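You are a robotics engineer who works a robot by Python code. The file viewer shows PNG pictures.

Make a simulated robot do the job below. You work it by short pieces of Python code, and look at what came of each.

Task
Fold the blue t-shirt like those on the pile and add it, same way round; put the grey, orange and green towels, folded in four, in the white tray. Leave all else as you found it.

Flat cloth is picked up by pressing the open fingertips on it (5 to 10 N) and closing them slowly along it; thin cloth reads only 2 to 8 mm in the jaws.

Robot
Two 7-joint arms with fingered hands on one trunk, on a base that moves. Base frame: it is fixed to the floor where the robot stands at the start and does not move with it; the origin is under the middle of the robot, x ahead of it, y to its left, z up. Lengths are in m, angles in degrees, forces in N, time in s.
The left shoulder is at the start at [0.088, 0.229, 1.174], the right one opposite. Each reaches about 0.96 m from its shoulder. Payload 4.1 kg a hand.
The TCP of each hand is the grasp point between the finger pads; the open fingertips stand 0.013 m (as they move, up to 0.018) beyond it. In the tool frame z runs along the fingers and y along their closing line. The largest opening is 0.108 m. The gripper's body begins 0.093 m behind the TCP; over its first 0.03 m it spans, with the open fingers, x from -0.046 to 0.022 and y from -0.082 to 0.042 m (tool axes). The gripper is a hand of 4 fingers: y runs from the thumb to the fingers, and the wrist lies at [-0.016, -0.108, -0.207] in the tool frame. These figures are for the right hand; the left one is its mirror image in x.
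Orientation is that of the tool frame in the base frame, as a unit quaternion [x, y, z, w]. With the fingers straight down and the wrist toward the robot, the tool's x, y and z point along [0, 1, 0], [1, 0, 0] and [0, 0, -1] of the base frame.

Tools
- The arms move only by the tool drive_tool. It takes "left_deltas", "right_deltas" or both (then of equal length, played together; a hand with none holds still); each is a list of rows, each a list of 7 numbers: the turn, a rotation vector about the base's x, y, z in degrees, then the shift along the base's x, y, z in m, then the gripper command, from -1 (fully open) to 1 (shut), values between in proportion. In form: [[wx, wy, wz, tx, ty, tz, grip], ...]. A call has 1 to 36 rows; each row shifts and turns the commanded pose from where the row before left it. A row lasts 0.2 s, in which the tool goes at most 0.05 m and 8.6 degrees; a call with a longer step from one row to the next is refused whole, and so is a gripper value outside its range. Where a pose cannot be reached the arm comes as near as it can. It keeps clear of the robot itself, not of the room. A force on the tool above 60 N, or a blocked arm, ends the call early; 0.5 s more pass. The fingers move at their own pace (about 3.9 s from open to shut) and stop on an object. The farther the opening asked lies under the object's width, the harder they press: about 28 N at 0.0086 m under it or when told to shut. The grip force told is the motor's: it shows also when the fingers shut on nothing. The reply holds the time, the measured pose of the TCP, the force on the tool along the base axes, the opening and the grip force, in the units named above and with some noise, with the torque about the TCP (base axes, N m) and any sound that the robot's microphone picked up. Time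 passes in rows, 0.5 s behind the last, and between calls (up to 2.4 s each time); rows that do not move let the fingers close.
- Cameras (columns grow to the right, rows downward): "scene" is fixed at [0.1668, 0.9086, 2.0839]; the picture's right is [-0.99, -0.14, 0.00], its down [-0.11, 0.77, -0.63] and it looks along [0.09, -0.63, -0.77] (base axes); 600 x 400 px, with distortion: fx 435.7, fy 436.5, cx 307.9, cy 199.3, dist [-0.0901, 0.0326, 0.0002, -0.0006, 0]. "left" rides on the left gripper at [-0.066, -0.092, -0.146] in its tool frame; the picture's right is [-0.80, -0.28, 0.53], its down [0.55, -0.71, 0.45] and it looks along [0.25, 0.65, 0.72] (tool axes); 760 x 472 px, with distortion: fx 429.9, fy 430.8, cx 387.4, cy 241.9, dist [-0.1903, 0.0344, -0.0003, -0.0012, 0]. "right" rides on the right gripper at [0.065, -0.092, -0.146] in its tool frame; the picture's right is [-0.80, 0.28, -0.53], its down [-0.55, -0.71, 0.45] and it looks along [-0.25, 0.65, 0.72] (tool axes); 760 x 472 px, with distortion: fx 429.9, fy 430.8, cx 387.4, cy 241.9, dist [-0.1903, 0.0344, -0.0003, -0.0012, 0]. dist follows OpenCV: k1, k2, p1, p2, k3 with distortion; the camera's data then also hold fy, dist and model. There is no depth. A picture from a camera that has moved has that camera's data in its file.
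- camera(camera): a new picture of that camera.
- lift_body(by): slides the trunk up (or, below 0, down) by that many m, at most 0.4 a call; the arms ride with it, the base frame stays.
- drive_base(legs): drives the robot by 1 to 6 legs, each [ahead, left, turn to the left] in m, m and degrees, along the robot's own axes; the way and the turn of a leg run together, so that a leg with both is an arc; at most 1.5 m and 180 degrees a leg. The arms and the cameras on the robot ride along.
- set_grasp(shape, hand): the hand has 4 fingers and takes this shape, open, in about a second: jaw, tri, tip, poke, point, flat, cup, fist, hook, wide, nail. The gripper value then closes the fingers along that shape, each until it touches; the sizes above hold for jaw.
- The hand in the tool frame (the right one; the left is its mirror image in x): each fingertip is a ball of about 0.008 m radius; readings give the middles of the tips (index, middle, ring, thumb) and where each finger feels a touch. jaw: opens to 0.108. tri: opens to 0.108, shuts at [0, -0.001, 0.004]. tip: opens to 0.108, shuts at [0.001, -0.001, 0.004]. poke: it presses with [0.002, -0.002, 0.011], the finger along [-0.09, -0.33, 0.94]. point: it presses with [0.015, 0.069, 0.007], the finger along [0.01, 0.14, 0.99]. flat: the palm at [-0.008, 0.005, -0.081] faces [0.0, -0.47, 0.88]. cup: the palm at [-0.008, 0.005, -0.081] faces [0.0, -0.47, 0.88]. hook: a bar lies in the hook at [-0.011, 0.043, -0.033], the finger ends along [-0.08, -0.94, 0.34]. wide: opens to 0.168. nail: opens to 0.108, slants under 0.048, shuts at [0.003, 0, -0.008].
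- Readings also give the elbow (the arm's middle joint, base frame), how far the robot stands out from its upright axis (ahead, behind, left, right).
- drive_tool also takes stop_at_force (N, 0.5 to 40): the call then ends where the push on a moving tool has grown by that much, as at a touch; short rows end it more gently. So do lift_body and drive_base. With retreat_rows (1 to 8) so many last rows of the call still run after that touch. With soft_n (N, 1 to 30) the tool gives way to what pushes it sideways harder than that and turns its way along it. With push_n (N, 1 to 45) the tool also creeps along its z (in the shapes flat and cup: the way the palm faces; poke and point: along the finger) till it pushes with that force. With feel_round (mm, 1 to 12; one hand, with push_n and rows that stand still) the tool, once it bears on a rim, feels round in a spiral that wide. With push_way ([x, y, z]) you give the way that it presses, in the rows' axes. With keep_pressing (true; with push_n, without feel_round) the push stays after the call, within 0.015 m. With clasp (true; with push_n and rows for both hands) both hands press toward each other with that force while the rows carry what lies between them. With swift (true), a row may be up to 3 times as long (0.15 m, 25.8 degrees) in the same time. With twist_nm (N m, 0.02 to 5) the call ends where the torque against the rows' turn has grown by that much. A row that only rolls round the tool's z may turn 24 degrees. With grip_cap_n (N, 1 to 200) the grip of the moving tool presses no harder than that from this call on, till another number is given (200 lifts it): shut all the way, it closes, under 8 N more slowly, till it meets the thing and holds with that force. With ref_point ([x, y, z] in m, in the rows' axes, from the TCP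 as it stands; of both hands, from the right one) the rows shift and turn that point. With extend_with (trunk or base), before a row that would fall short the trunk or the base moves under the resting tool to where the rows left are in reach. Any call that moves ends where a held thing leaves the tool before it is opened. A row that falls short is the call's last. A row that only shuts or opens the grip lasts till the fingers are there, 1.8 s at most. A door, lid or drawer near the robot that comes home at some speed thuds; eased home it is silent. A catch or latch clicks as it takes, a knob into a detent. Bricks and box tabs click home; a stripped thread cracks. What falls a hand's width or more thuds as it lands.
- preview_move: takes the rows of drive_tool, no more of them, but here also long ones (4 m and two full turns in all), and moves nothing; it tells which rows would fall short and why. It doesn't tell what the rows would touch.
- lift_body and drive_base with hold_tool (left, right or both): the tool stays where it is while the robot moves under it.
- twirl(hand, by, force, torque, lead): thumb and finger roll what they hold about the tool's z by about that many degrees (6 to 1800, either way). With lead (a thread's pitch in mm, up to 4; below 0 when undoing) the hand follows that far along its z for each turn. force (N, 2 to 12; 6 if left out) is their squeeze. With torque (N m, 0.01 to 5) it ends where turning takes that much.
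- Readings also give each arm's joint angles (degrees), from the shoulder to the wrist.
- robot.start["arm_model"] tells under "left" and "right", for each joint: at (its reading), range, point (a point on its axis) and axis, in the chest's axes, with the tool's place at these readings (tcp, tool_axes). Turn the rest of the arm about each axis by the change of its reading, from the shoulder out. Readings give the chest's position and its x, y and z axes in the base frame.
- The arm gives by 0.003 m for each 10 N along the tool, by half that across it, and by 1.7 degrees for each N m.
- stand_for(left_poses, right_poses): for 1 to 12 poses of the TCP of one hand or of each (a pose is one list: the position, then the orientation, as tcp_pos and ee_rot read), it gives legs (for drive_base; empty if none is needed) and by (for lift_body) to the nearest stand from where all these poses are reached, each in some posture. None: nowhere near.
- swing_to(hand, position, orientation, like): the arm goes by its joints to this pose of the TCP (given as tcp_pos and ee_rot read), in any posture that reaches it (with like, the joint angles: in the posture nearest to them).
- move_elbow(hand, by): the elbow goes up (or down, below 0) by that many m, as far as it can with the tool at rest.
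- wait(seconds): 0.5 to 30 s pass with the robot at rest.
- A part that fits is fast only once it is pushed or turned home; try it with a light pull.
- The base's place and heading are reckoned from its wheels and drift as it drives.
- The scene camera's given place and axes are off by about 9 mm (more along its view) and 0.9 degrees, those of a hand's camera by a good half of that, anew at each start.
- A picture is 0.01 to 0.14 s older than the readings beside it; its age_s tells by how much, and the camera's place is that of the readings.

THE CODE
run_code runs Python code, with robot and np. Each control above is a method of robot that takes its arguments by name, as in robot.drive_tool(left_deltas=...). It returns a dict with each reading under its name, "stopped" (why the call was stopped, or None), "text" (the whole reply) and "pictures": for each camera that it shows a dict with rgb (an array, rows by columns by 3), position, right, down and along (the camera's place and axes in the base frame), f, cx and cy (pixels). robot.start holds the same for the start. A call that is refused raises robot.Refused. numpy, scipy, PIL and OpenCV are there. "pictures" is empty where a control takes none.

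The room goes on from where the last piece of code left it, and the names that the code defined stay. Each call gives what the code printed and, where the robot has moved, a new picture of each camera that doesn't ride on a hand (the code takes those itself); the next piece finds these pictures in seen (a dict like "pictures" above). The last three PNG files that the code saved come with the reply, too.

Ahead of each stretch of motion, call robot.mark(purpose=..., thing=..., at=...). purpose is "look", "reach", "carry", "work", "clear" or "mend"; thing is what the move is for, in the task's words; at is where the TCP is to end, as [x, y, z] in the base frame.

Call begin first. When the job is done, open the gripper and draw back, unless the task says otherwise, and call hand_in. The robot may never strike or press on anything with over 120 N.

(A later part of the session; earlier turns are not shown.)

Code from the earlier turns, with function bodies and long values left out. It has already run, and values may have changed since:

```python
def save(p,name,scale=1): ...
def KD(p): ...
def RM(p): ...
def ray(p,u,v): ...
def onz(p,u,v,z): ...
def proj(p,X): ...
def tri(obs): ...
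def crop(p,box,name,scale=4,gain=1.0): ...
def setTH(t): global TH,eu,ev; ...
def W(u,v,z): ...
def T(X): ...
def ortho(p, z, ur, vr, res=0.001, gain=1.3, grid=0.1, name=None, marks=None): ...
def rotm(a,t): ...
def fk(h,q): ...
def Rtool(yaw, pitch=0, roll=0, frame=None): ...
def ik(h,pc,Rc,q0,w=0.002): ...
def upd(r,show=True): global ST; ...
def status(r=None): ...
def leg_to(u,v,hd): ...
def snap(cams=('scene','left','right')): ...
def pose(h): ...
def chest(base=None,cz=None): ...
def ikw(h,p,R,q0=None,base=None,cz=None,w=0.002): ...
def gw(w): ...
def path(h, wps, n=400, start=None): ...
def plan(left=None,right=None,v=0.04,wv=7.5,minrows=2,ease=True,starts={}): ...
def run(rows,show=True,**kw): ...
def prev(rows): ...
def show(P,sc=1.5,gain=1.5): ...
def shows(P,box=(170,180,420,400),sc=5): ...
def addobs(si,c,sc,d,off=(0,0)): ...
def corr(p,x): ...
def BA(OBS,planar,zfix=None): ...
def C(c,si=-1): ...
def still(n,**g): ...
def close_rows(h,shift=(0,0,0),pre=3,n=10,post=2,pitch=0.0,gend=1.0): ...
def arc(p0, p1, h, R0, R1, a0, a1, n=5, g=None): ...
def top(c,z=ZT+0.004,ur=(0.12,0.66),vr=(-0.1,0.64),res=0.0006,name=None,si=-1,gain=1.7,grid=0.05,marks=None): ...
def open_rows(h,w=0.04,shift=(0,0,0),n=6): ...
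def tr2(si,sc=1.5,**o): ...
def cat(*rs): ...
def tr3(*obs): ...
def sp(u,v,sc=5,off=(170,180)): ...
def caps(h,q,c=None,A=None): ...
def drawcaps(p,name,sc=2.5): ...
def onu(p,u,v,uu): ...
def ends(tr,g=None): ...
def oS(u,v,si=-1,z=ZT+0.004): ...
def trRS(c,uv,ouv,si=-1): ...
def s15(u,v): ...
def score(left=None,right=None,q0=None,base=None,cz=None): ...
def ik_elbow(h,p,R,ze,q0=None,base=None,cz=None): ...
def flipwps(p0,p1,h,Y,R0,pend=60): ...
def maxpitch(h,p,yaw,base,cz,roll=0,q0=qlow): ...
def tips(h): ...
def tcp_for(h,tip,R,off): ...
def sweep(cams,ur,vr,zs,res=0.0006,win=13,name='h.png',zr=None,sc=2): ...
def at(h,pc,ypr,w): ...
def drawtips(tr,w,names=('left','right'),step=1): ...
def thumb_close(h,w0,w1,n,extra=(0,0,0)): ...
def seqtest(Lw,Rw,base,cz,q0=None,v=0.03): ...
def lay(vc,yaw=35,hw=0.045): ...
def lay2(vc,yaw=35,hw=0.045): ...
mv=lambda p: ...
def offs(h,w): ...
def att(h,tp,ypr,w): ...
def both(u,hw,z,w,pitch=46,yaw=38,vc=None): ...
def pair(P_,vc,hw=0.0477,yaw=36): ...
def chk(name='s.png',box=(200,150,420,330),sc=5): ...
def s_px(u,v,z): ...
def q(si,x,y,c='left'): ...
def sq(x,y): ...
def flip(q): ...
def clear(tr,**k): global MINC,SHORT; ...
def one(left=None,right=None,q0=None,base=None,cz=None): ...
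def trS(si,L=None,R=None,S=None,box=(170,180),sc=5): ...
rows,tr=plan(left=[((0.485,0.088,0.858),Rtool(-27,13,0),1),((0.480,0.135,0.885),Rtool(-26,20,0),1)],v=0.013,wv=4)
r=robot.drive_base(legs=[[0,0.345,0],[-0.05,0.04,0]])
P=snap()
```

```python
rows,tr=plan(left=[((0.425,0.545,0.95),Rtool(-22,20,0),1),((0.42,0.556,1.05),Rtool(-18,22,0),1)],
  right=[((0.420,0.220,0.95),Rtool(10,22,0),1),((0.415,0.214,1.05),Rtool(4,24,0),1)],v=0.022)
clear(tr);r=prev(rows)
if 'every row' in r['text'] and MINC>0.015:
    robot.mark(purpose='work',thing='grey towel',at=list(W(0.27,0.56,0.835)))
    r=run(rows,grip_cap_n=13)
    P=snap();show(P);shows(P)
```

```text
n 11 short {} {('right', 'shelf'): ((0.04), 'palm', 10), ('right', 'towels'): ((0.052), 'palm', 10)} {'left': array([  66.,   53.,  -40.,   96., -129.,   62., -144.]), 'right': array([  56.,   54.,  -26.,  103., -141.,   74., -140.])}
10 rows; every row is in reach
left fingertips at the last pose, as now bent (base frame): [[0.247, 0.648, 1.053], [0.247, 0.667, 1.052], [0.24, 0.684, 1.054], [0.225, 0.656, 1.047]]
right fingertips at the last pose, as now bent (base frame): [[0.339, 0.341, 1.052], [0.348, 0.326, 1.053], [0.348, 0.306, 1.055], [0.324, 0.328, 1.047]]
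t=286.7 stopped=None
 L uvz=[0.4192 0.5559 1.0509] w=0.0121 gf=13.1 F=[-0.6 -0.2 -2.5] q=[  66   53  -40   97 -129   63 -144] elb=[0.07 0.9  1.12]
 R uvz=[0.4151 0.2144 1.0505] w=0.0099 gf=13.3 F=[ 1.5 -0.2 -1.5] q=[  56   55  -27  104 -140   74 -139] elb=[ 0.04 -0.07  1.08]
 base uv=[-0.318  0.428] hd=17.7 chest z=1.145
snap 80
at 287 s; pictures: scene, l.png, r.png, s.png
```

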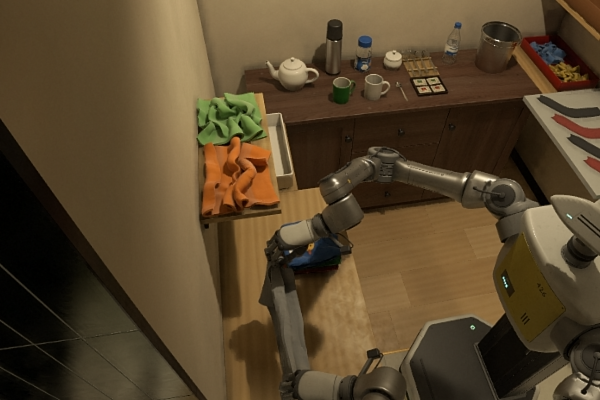

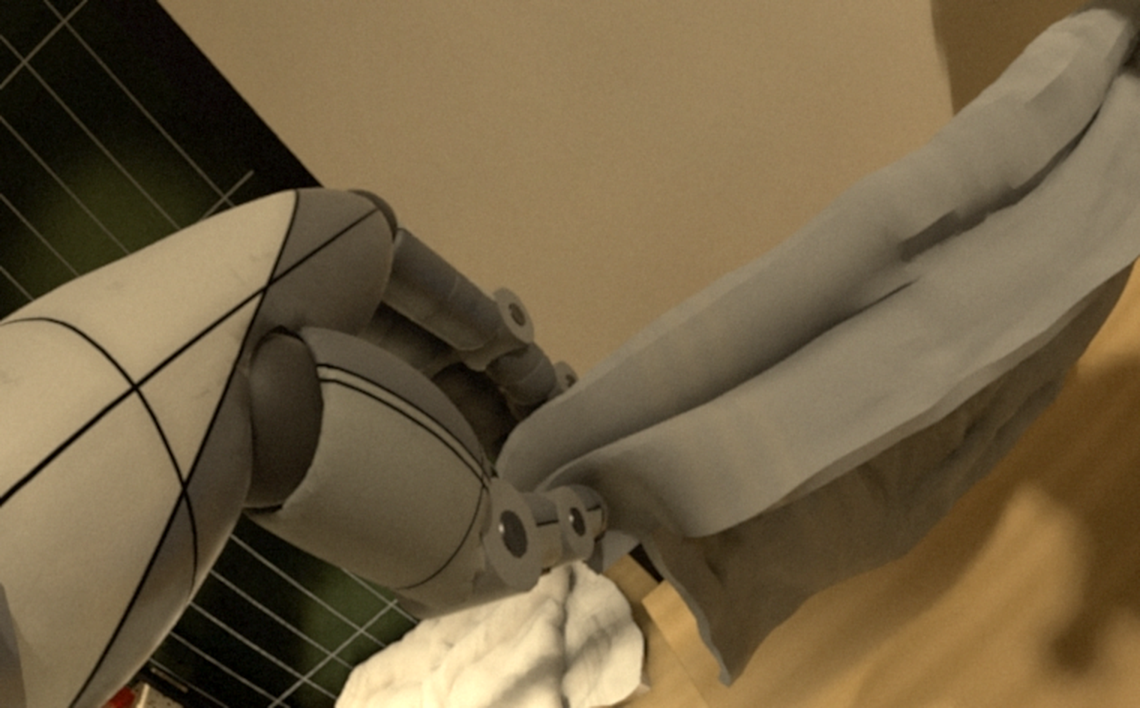

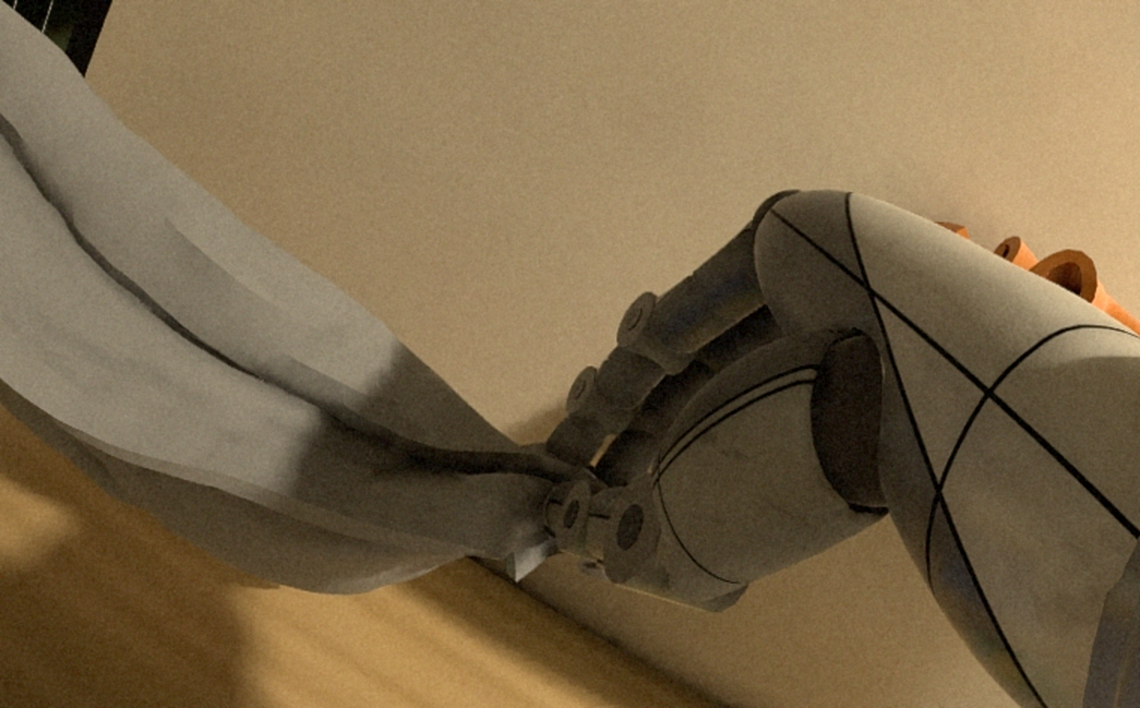

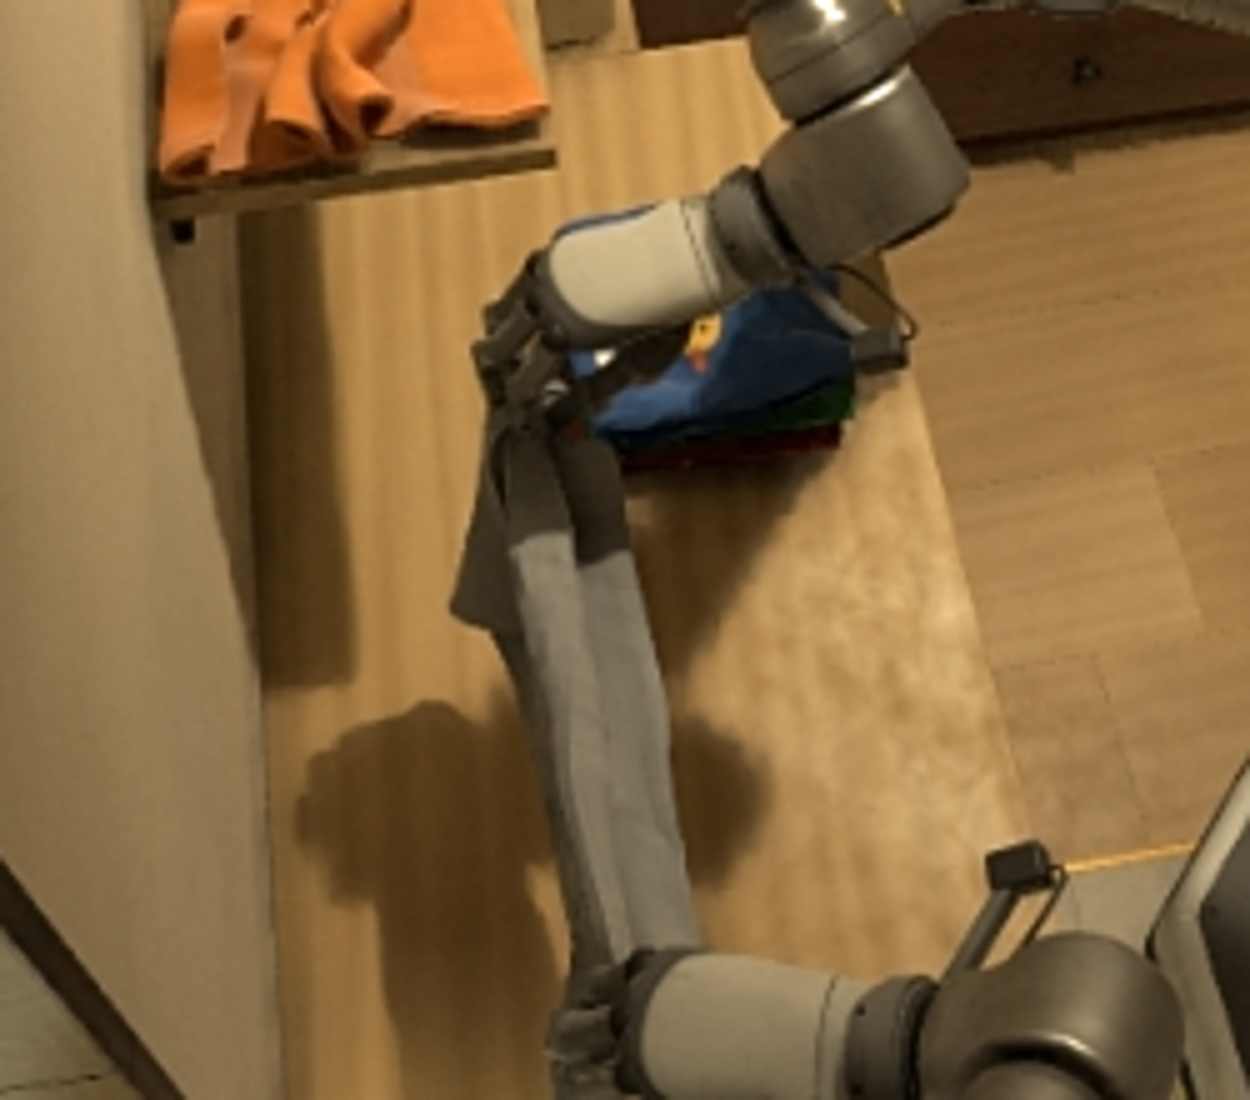

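```python
def onU(c,si,x,y,u,sc=1.5):
    o,d=ray(C(c,si),(x+.5)/sc-.5,(y+.5)/sc-.5);o=T(o);d=T(d);return (o+d*(u-o[0])/d[0]).round(3)
for c,px in[('left',(728,683)),('left',(905,555)),('left',(1050,405)),('right',(100,485)),('right',(240,585)),('right',(350,593))]:
    print(c,[onU(c,-1,*px,u).tolist() for u in(0.42,0.45)])
print([T(onz(C('scene',-1),170+450/5,180+610/5,z)).round(3).tolist() for z in(0.84,0.88,0.92)])
```

```text
left [[0.42, 0.566, 0.938], [0.45, 0.572, 0.896]]
left [[0.42, 0.481, 0.92], [0.45, 0.471, 0.875]]
left [[0.42, 0.389, 0.916], [0.45, 0.361, 0.871]]
right [[0.42, 0.349, 0.917], [0.45, 0.364, 0.873]]
right [[0.42, 0.283, 0.918], [0.45, 0.285, 0.873]]
right [[0.42, 0.248, 0.95], [0.45, 0.243, 0.912]]
[[0.49, 0.225, 0.84], [0.489, 0.244, 0.88], [0.487, 0.263, 0.92]]
at 287 s; pictures: none, as the robot has not moved
```

```python
Lw=[((0.455,0.545,1.02),Rtool(-18,22,0),1),((0.458,0.543,0.982),Rtool(-18,21,0),1),((0.425,0.552,0.935),Rtool(-19,18,0),1),((0.375,0.562,0.88),Rtool(-20,12,0),1),((0.335,0.568,0.836),Rtool(-20,6,0),1)]
Rw=[((0.450,0.200,1.02),Rtool(2,24,0),1),((0.455,0.196,0.982),Rtool(2,23,0),1),((0.425,0.204,0.935),Rtool(5,19,0),1),((0.375,0.212,0.88),Rtool(8,12,0),1),((0.335,0.217,0.836),Rtool(10,6,0),1)]
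rows,tr=plan(left=Lw,right=Rw,v=0.02)
clear(tr);r=prev(rows)
if 'every row' in r['text'] and MINC>0.012:
    r=run(rows,grip_cap_n=13)
    P=snap();show(P);top('scene',z=0.818,ur=(0.14,0.63),vr=(0.05,0.6),res=0.0006,gain=1.6)
```

```text
n 17 short {} {('right', 'shelf'): ((0.028), 'palm', 3), ('right', 'pile'): ((0.037), 'palm', 16), ('right', 'brk1'): ((0.053), 'palm', 4), ('right', 'towels'): ((0.044), 'palm', 3)} {'left': array([  52.,   51.,  -49.,  101., -133.,   61., -142.]), 'right': array([  41.,   53.,  -35.,  104., -137.,   68., -143.])}
16 rows; every row is in reach
left fingertips at the last pose, as now bent (base frame): [[0.162, 0.633, 0.834], [0.163, 0.652, 0.833], [0.158, 0.67, 0.837], [0.141, 0.642, 0.834]]
right fingertips at the last pose, as now bent (base frame): [[0.259, 0.32, 0.834], [0.27, 0.305, 0.834], [0.274, 0.287, 0.837], [0.247, 0.305, 0.834]]
t=291.6 stopped=None
 L uvz=[0.3354 0.5689 0.8358] w=0.0099 gf=13.2 F=[-0.7 -0.8 -0.7] q=[  52   52  -49  101 -133   61 -142] elb=[0.04 0.91 1.03]
 R uvz=[0.3344 0.2172 0.8379] w=0.0061 gf=12.9 F=[2.4 1.3 4.6] q=[  41   54  -35  104 -137   68 -142] elb=[-0.   -0.08  1.  ]
 base uv=[-0.318  0.428] hd=17.7 chest z=1.145
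snap 81
at 292 s; pictures: scene, l.png, r.png, top_scene.png
```

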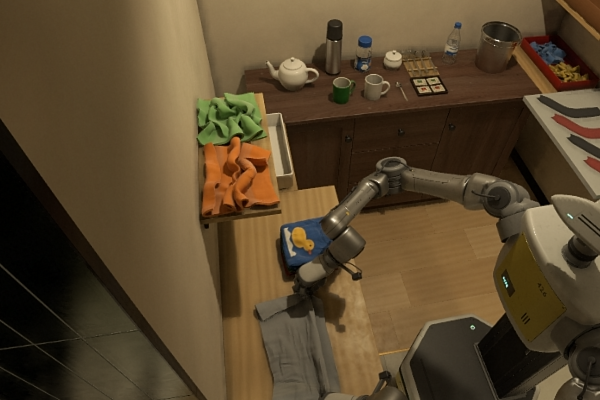

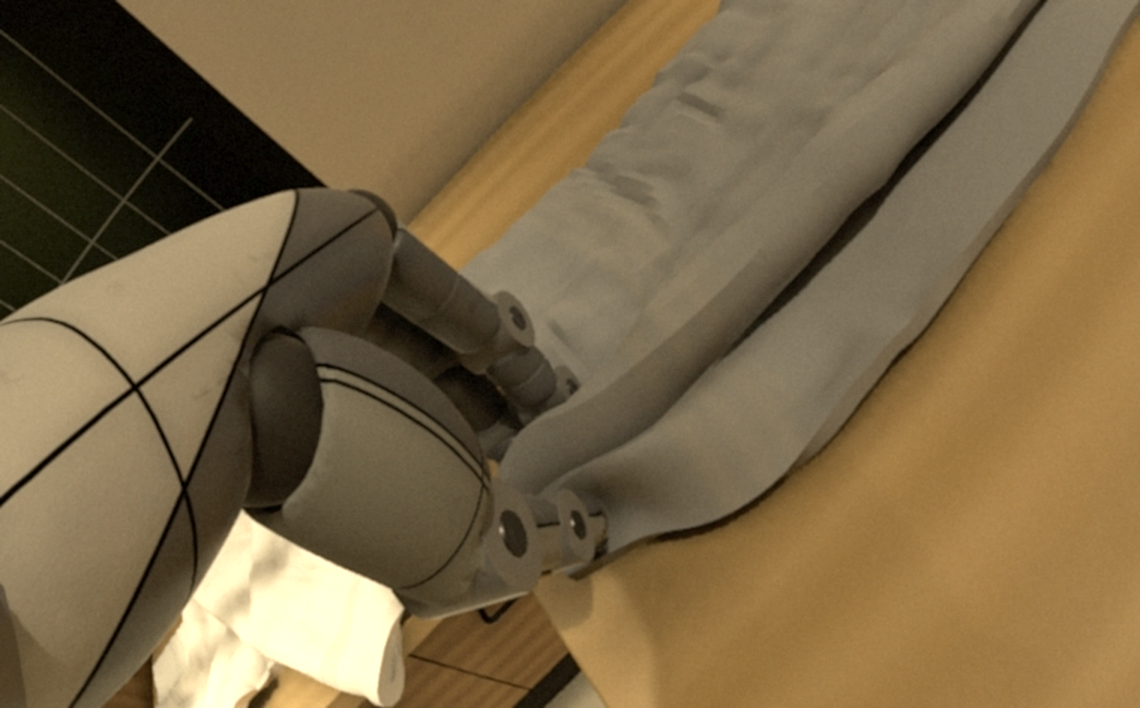

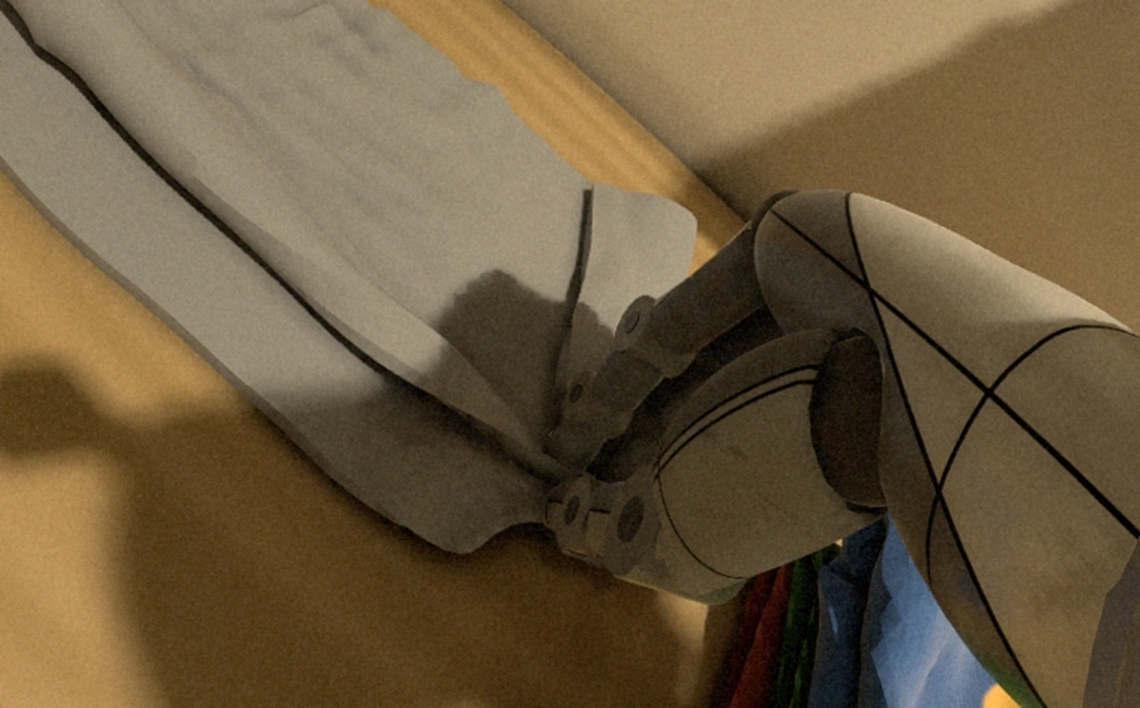

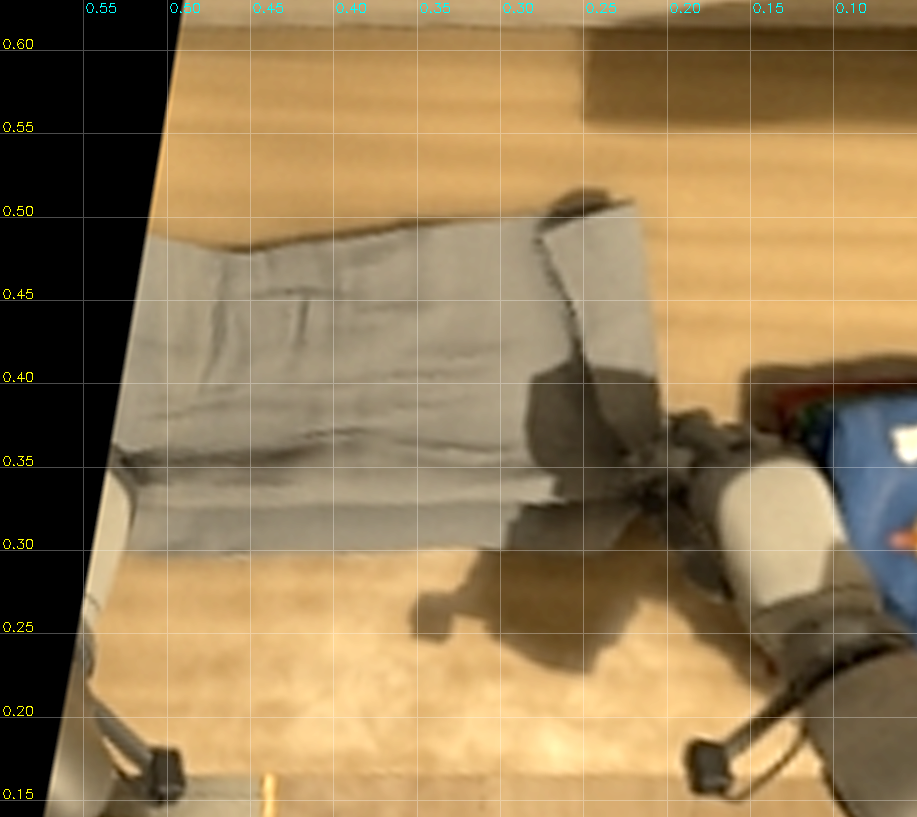

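```python
def unpleat(h,w1,yaw1,du,n=10,pitch=3):
    # thumb slides along -u by du while the hand opens to w1
    t=tips(h)[3];p1,_=att(h,(t[0]-du,t[1],t[2]-0.002),(yaw1,pitch,0),w1)
    return [(p1,Rtool(yaw1,pitch,0),gw(w1))]
rows,tr=plan(left=unpleat('left',0.072,-6,0.062),right=unpleat('right',0.072,6,0.058),minrows=12,ease=False)
for k in rows:
    for i,x in enumerate(rows[k]): x[6]=gw(0.018+(0.072-0.018)*(i+1)/12)
rows=cat(rows,still(1,left=gw(0.072),right=gw(0.072)))
clear(tr);r=prev(rows)
if 'every row' in r['text'] and MINC>0.012:
    r=run(rows,push_n=3,push_way=[0,0,-1])
    P=snap();show(P);top('scene',z=0.818,ur=(0.14,0.63),vr=(0.05,0.6),res=0.0006,gain=1.6);print(tips('left'),tips('right'))
```

```text
n 13 short {} {('right', 'pile'): ((0.038), 'palm', 0)} {'left': array([  52.,   48.,  -49.,  107., -141.,   77., -125.]), 'right': array([  42.,   52.,  -36.,  107., -139.,   75., -137.])}
13 rows; every row is in reach
left fingertips at the last pose, as now bent (base frame): [[0.137, 0.621, 0.833], [0.134, 0.64, 0.832], [0.125, 0.656, 0.836], [0.114, 0.625, 0.834]]
right fingertips at the last pose, as now bent (base frame): [[0.235, 0.321, 0.833], [0.244, 0.304, 0.833], [0.246, 0.285, 0.837], [0.222, 0.307, 0.834]]
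t=295.2 stopped=None
 L uvz=[0.3067 0.5612 0.8355] w=0.0713 gf=0.1 F=[-0.9  0.7 -2.3] q=[  52   49  -49  108 -141   77 -124] elb=[0.05 0.9  1.02]
 R uvz=[0.3113 0.2254 0.836 ] w=0.0704 gf=0.0 F=[ 1.  -1.1 -1.5] q=[  41   53  -36  108 -139   75 -136] elb=[-0.   -0.07  1.  ]
 base uv=[-0.318  0.428] hd=17.7 chest z=1.145
snap 82
[array([0.3485, 0.5475, 0.8337]), array([0.35  , 0.566 , 0.8336]), array([0.3533, 0.5845, 0.8368]), array([0.2647, 0.5708, 0.8295])] [array([0.3536, 0.2393, 0.8343]), array([0.3568, 0.2202, 0.8341]), array([0.357 , 0.2028, 0.8361]), array([0.2694, 0.2162, 0.8312])]
at 295 s; pictures: scene, l.png, r.png, top_scene.png
```

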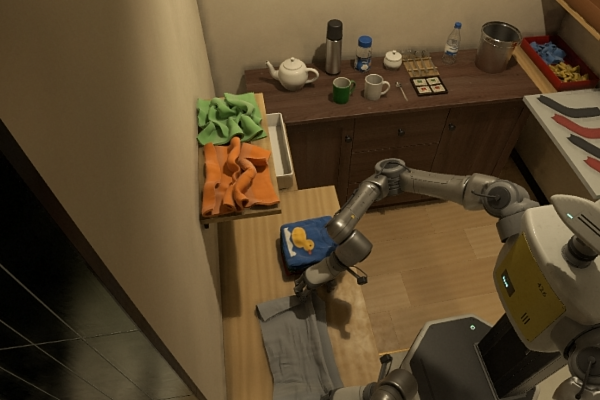

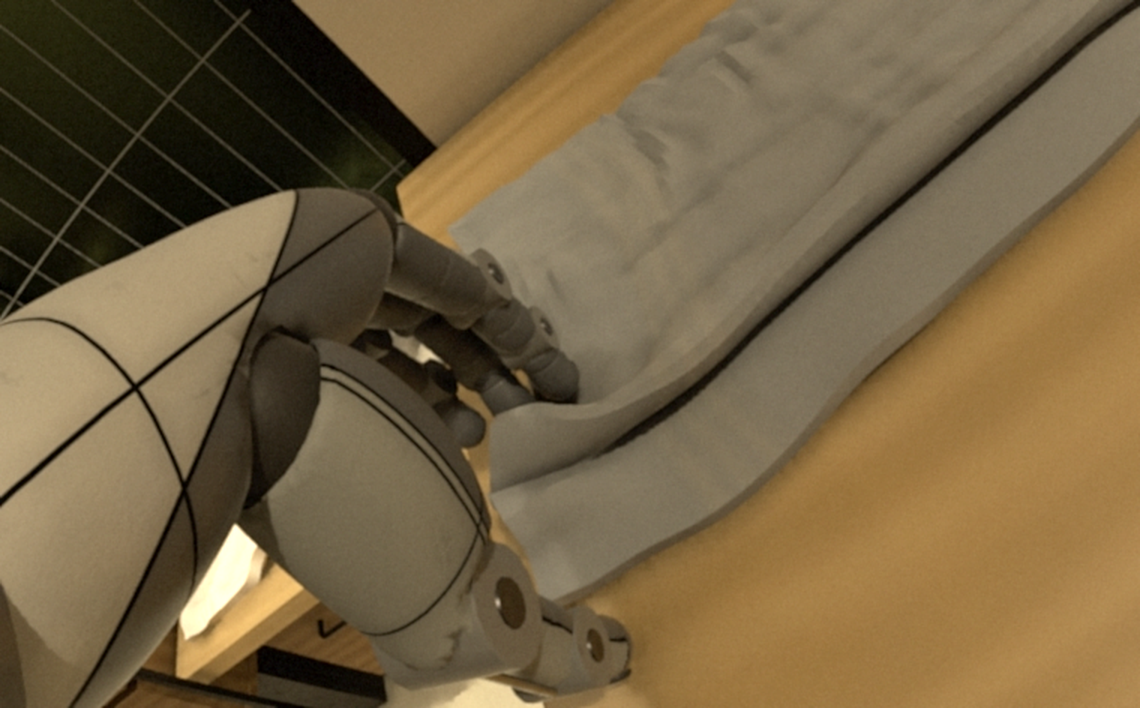

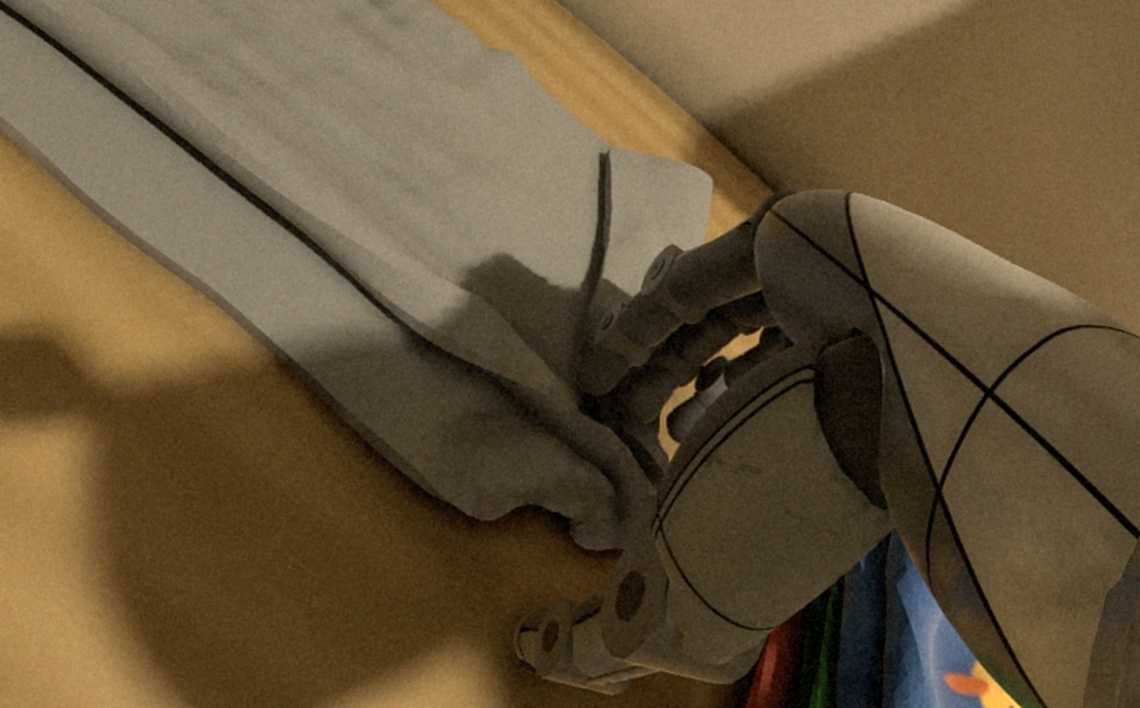

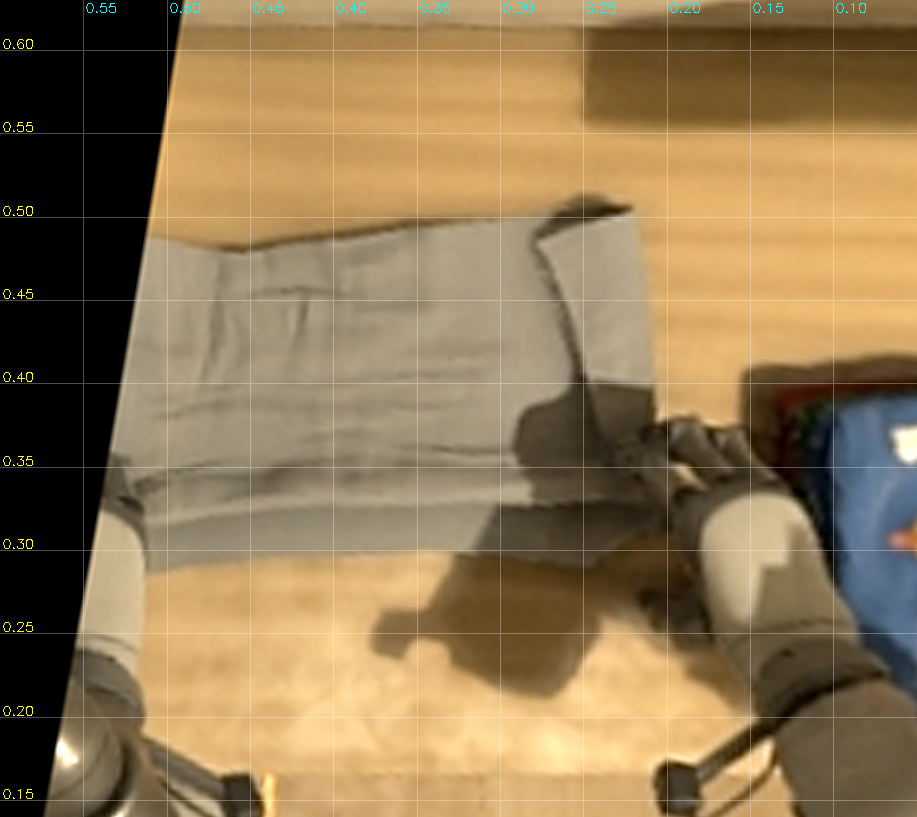

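```python
w=0.04;g=gw(w);yl=(-6,1.5,0);yr=(4,1.5,0)
pl,_=att('left',(0.297,0.553,0.830),yl,w);pr,_=att('right',(0.302,0.246,0.830),yr,w)
cl=T(pose('left')[0]);cr=T(pose('right')[0])
rows,tr=plan(left=[((cl+pl)/2+[0,0,0.017],None,gw(0.055)),(pl+[0,0,0.015],Rtool(*yl),g),(pl,Rtool(*yl),g)],right=[((cr+pr)/2+[0,0,0.017],None,gw(0.055)),(pr+[0,0,0.015],Rtool(*yr),g),(pr,Rtool(*yr),g)],v=0.007)
clear(tr);r=prev(rows)
run(rows,show=False)
run(still(5,left=None,right=None),push_n=4.5,push_way=[0,0,-1])
P=snap();show(P);print(tips('left'),tips('right'))
```

```text
n 11 short {} {('right', 'pile'): ((0.044), 'palm', 0)} {'left': array([  54.,   46.,  -49.,  102., -140.,   76., -126.]), 'right': array([  45.,   48.,  -38.,  103., -141.,   78., -135.])}
10 rows; every row is in reach
left fingertips at the last pose, as now bent (base frame): [[0.187, 0.62, 0.831], [0.183, 0.639, 0.831], [0.18, 0.657, 0.834], [0.1, 0.617, 0.83]]
right fingertips at the last pose, as now bent (base frame): [[0.276, 0.361, 0.831], [0.283, 0.344, 0.831], [0.29, 0.327, 0.834], [0.201, 0.317, 0.83]]
t=299.1 stopped=None
 L uvz=[0.3243 0.548  0.8306] w=0.0389 gf=0.0 F=[0.4 0.9 5.8] q=[  54   46  -50  102 -140   76 -126] elb=[0.06 0.88 1.02]
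 R uvz=[0.3293 0.2496 0.8316] w=0.0380 gf=0.0 F=[ 0.2 -0.6  4.3] q=[  45   48  -38  104 -141   78 -134] elb=[ 0.03 -0.05  1.  ]
 base uv=[-0.318  0.428] hd=17.7 chest z=1.145
snap 83
[array([0.3517, 0.5365, 0.8277]), array([0.3532, 0.5551, 0.8281]), array([0.3556, 0.5729, 0.8298]), array([0.2965, 0.5527, 0.827 ])] [array([0.3564, 0.2604, 0.8282]), array([0.3572, 0.241 , 0.8283]), array([0.3597, 0.2235, 0.8328]), array([0.3005, 0.2457, 0.8276])]
at 299 s; pictures: scene, l.png, r.png
```

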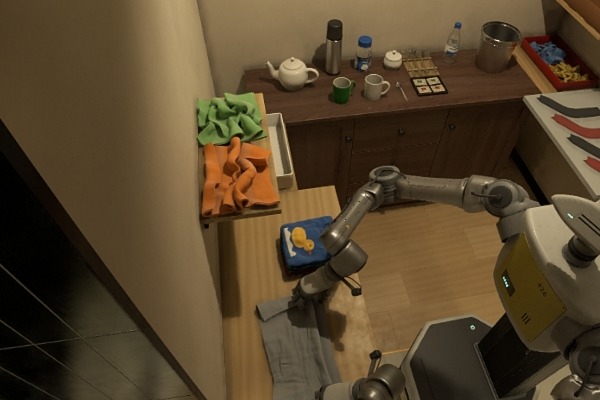

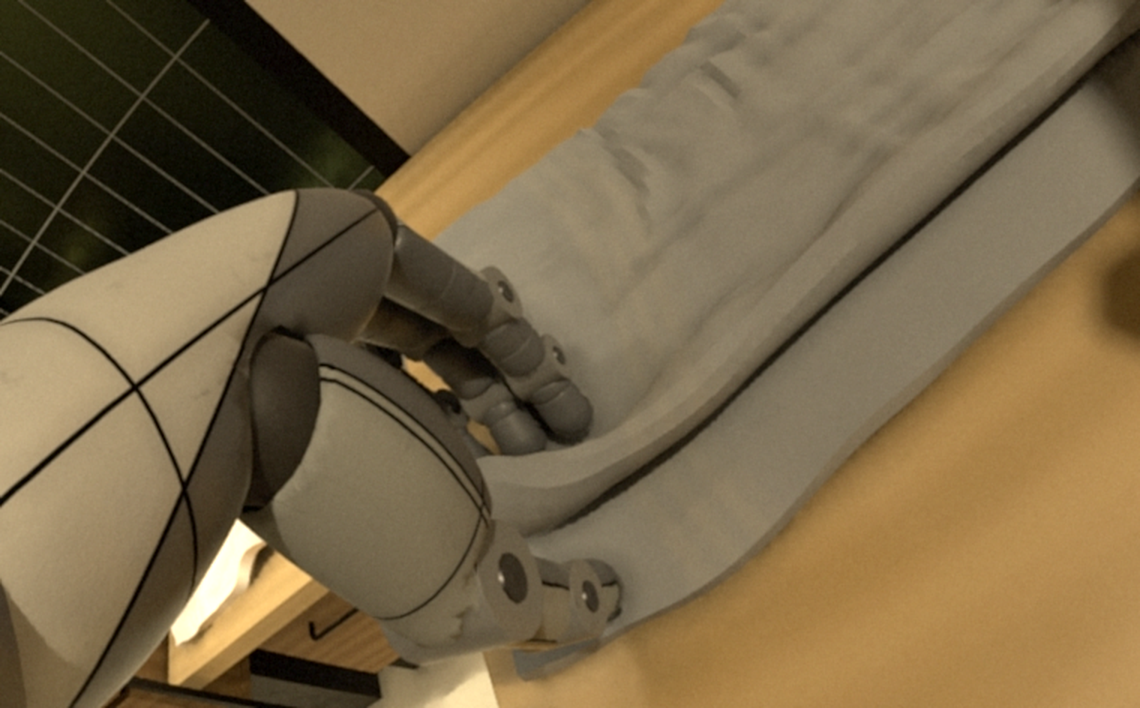

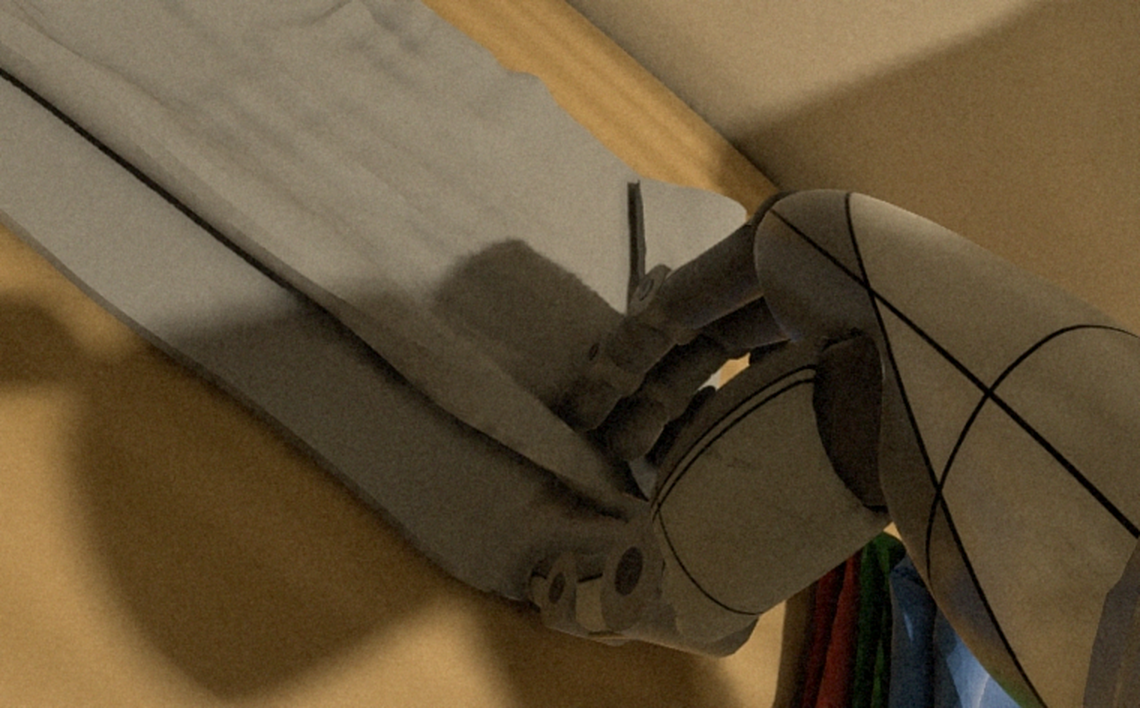

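```python
rows=dict(left_deltas=thumb_close('left',0.04,0.092,11,(0,0,-0.001)),right_deltas=thumb_close('right',0.04,0.092,11,(0,0,-0.0015)))
rows=cat(rows,still(1,left=gw(0.092),right=gw(0.092)))
run(rows)
P=snap();show(P);top('scene',z=0.818,ur=(0.14,0.63),vr=(0.05,0.6),res=0.0006,gain=1.6);print(tips('left'),tips('right'))
```

```text
t=302.0 stopped=None
 L uvz=[0.2991 0.5506 0.8297] w=0.0911 gf=0.0 F=[ 0.6 -0.9  5.2] q=[  53   47  -50  108 -140   78 -123] elb=[0.05 0.89 1.02]
 R uvz=[0.3034 0.2476 0.8299] w=0.0907 gf=10.7 F=[1.8 1.3 3.1] q=[  44   50  -38  109 -141   79 -131] elb=[ 0.01 -0.06  1.  ]
 base uv=[-0.318  0.428] hd=17.7 chest z=1.145
snap 84
[array([0.3503, 0.5356, 0.8267]), array([0.3541, 0.5553, 0.8264]), array([0.3569, 0.5722, 0.8298]), array([0.2471, 0.5623, 0.8255])] [array([0.352 , 0.2588, 0.8271]), array([0.3594, 0.2408, 0.8281]), array([0.3558, 0.2228, 0.8318]), array([0.2575, 0.2396, 0.8249])]
at 302 s; pictures: scene, l.png, r.png, top_scene.png
```

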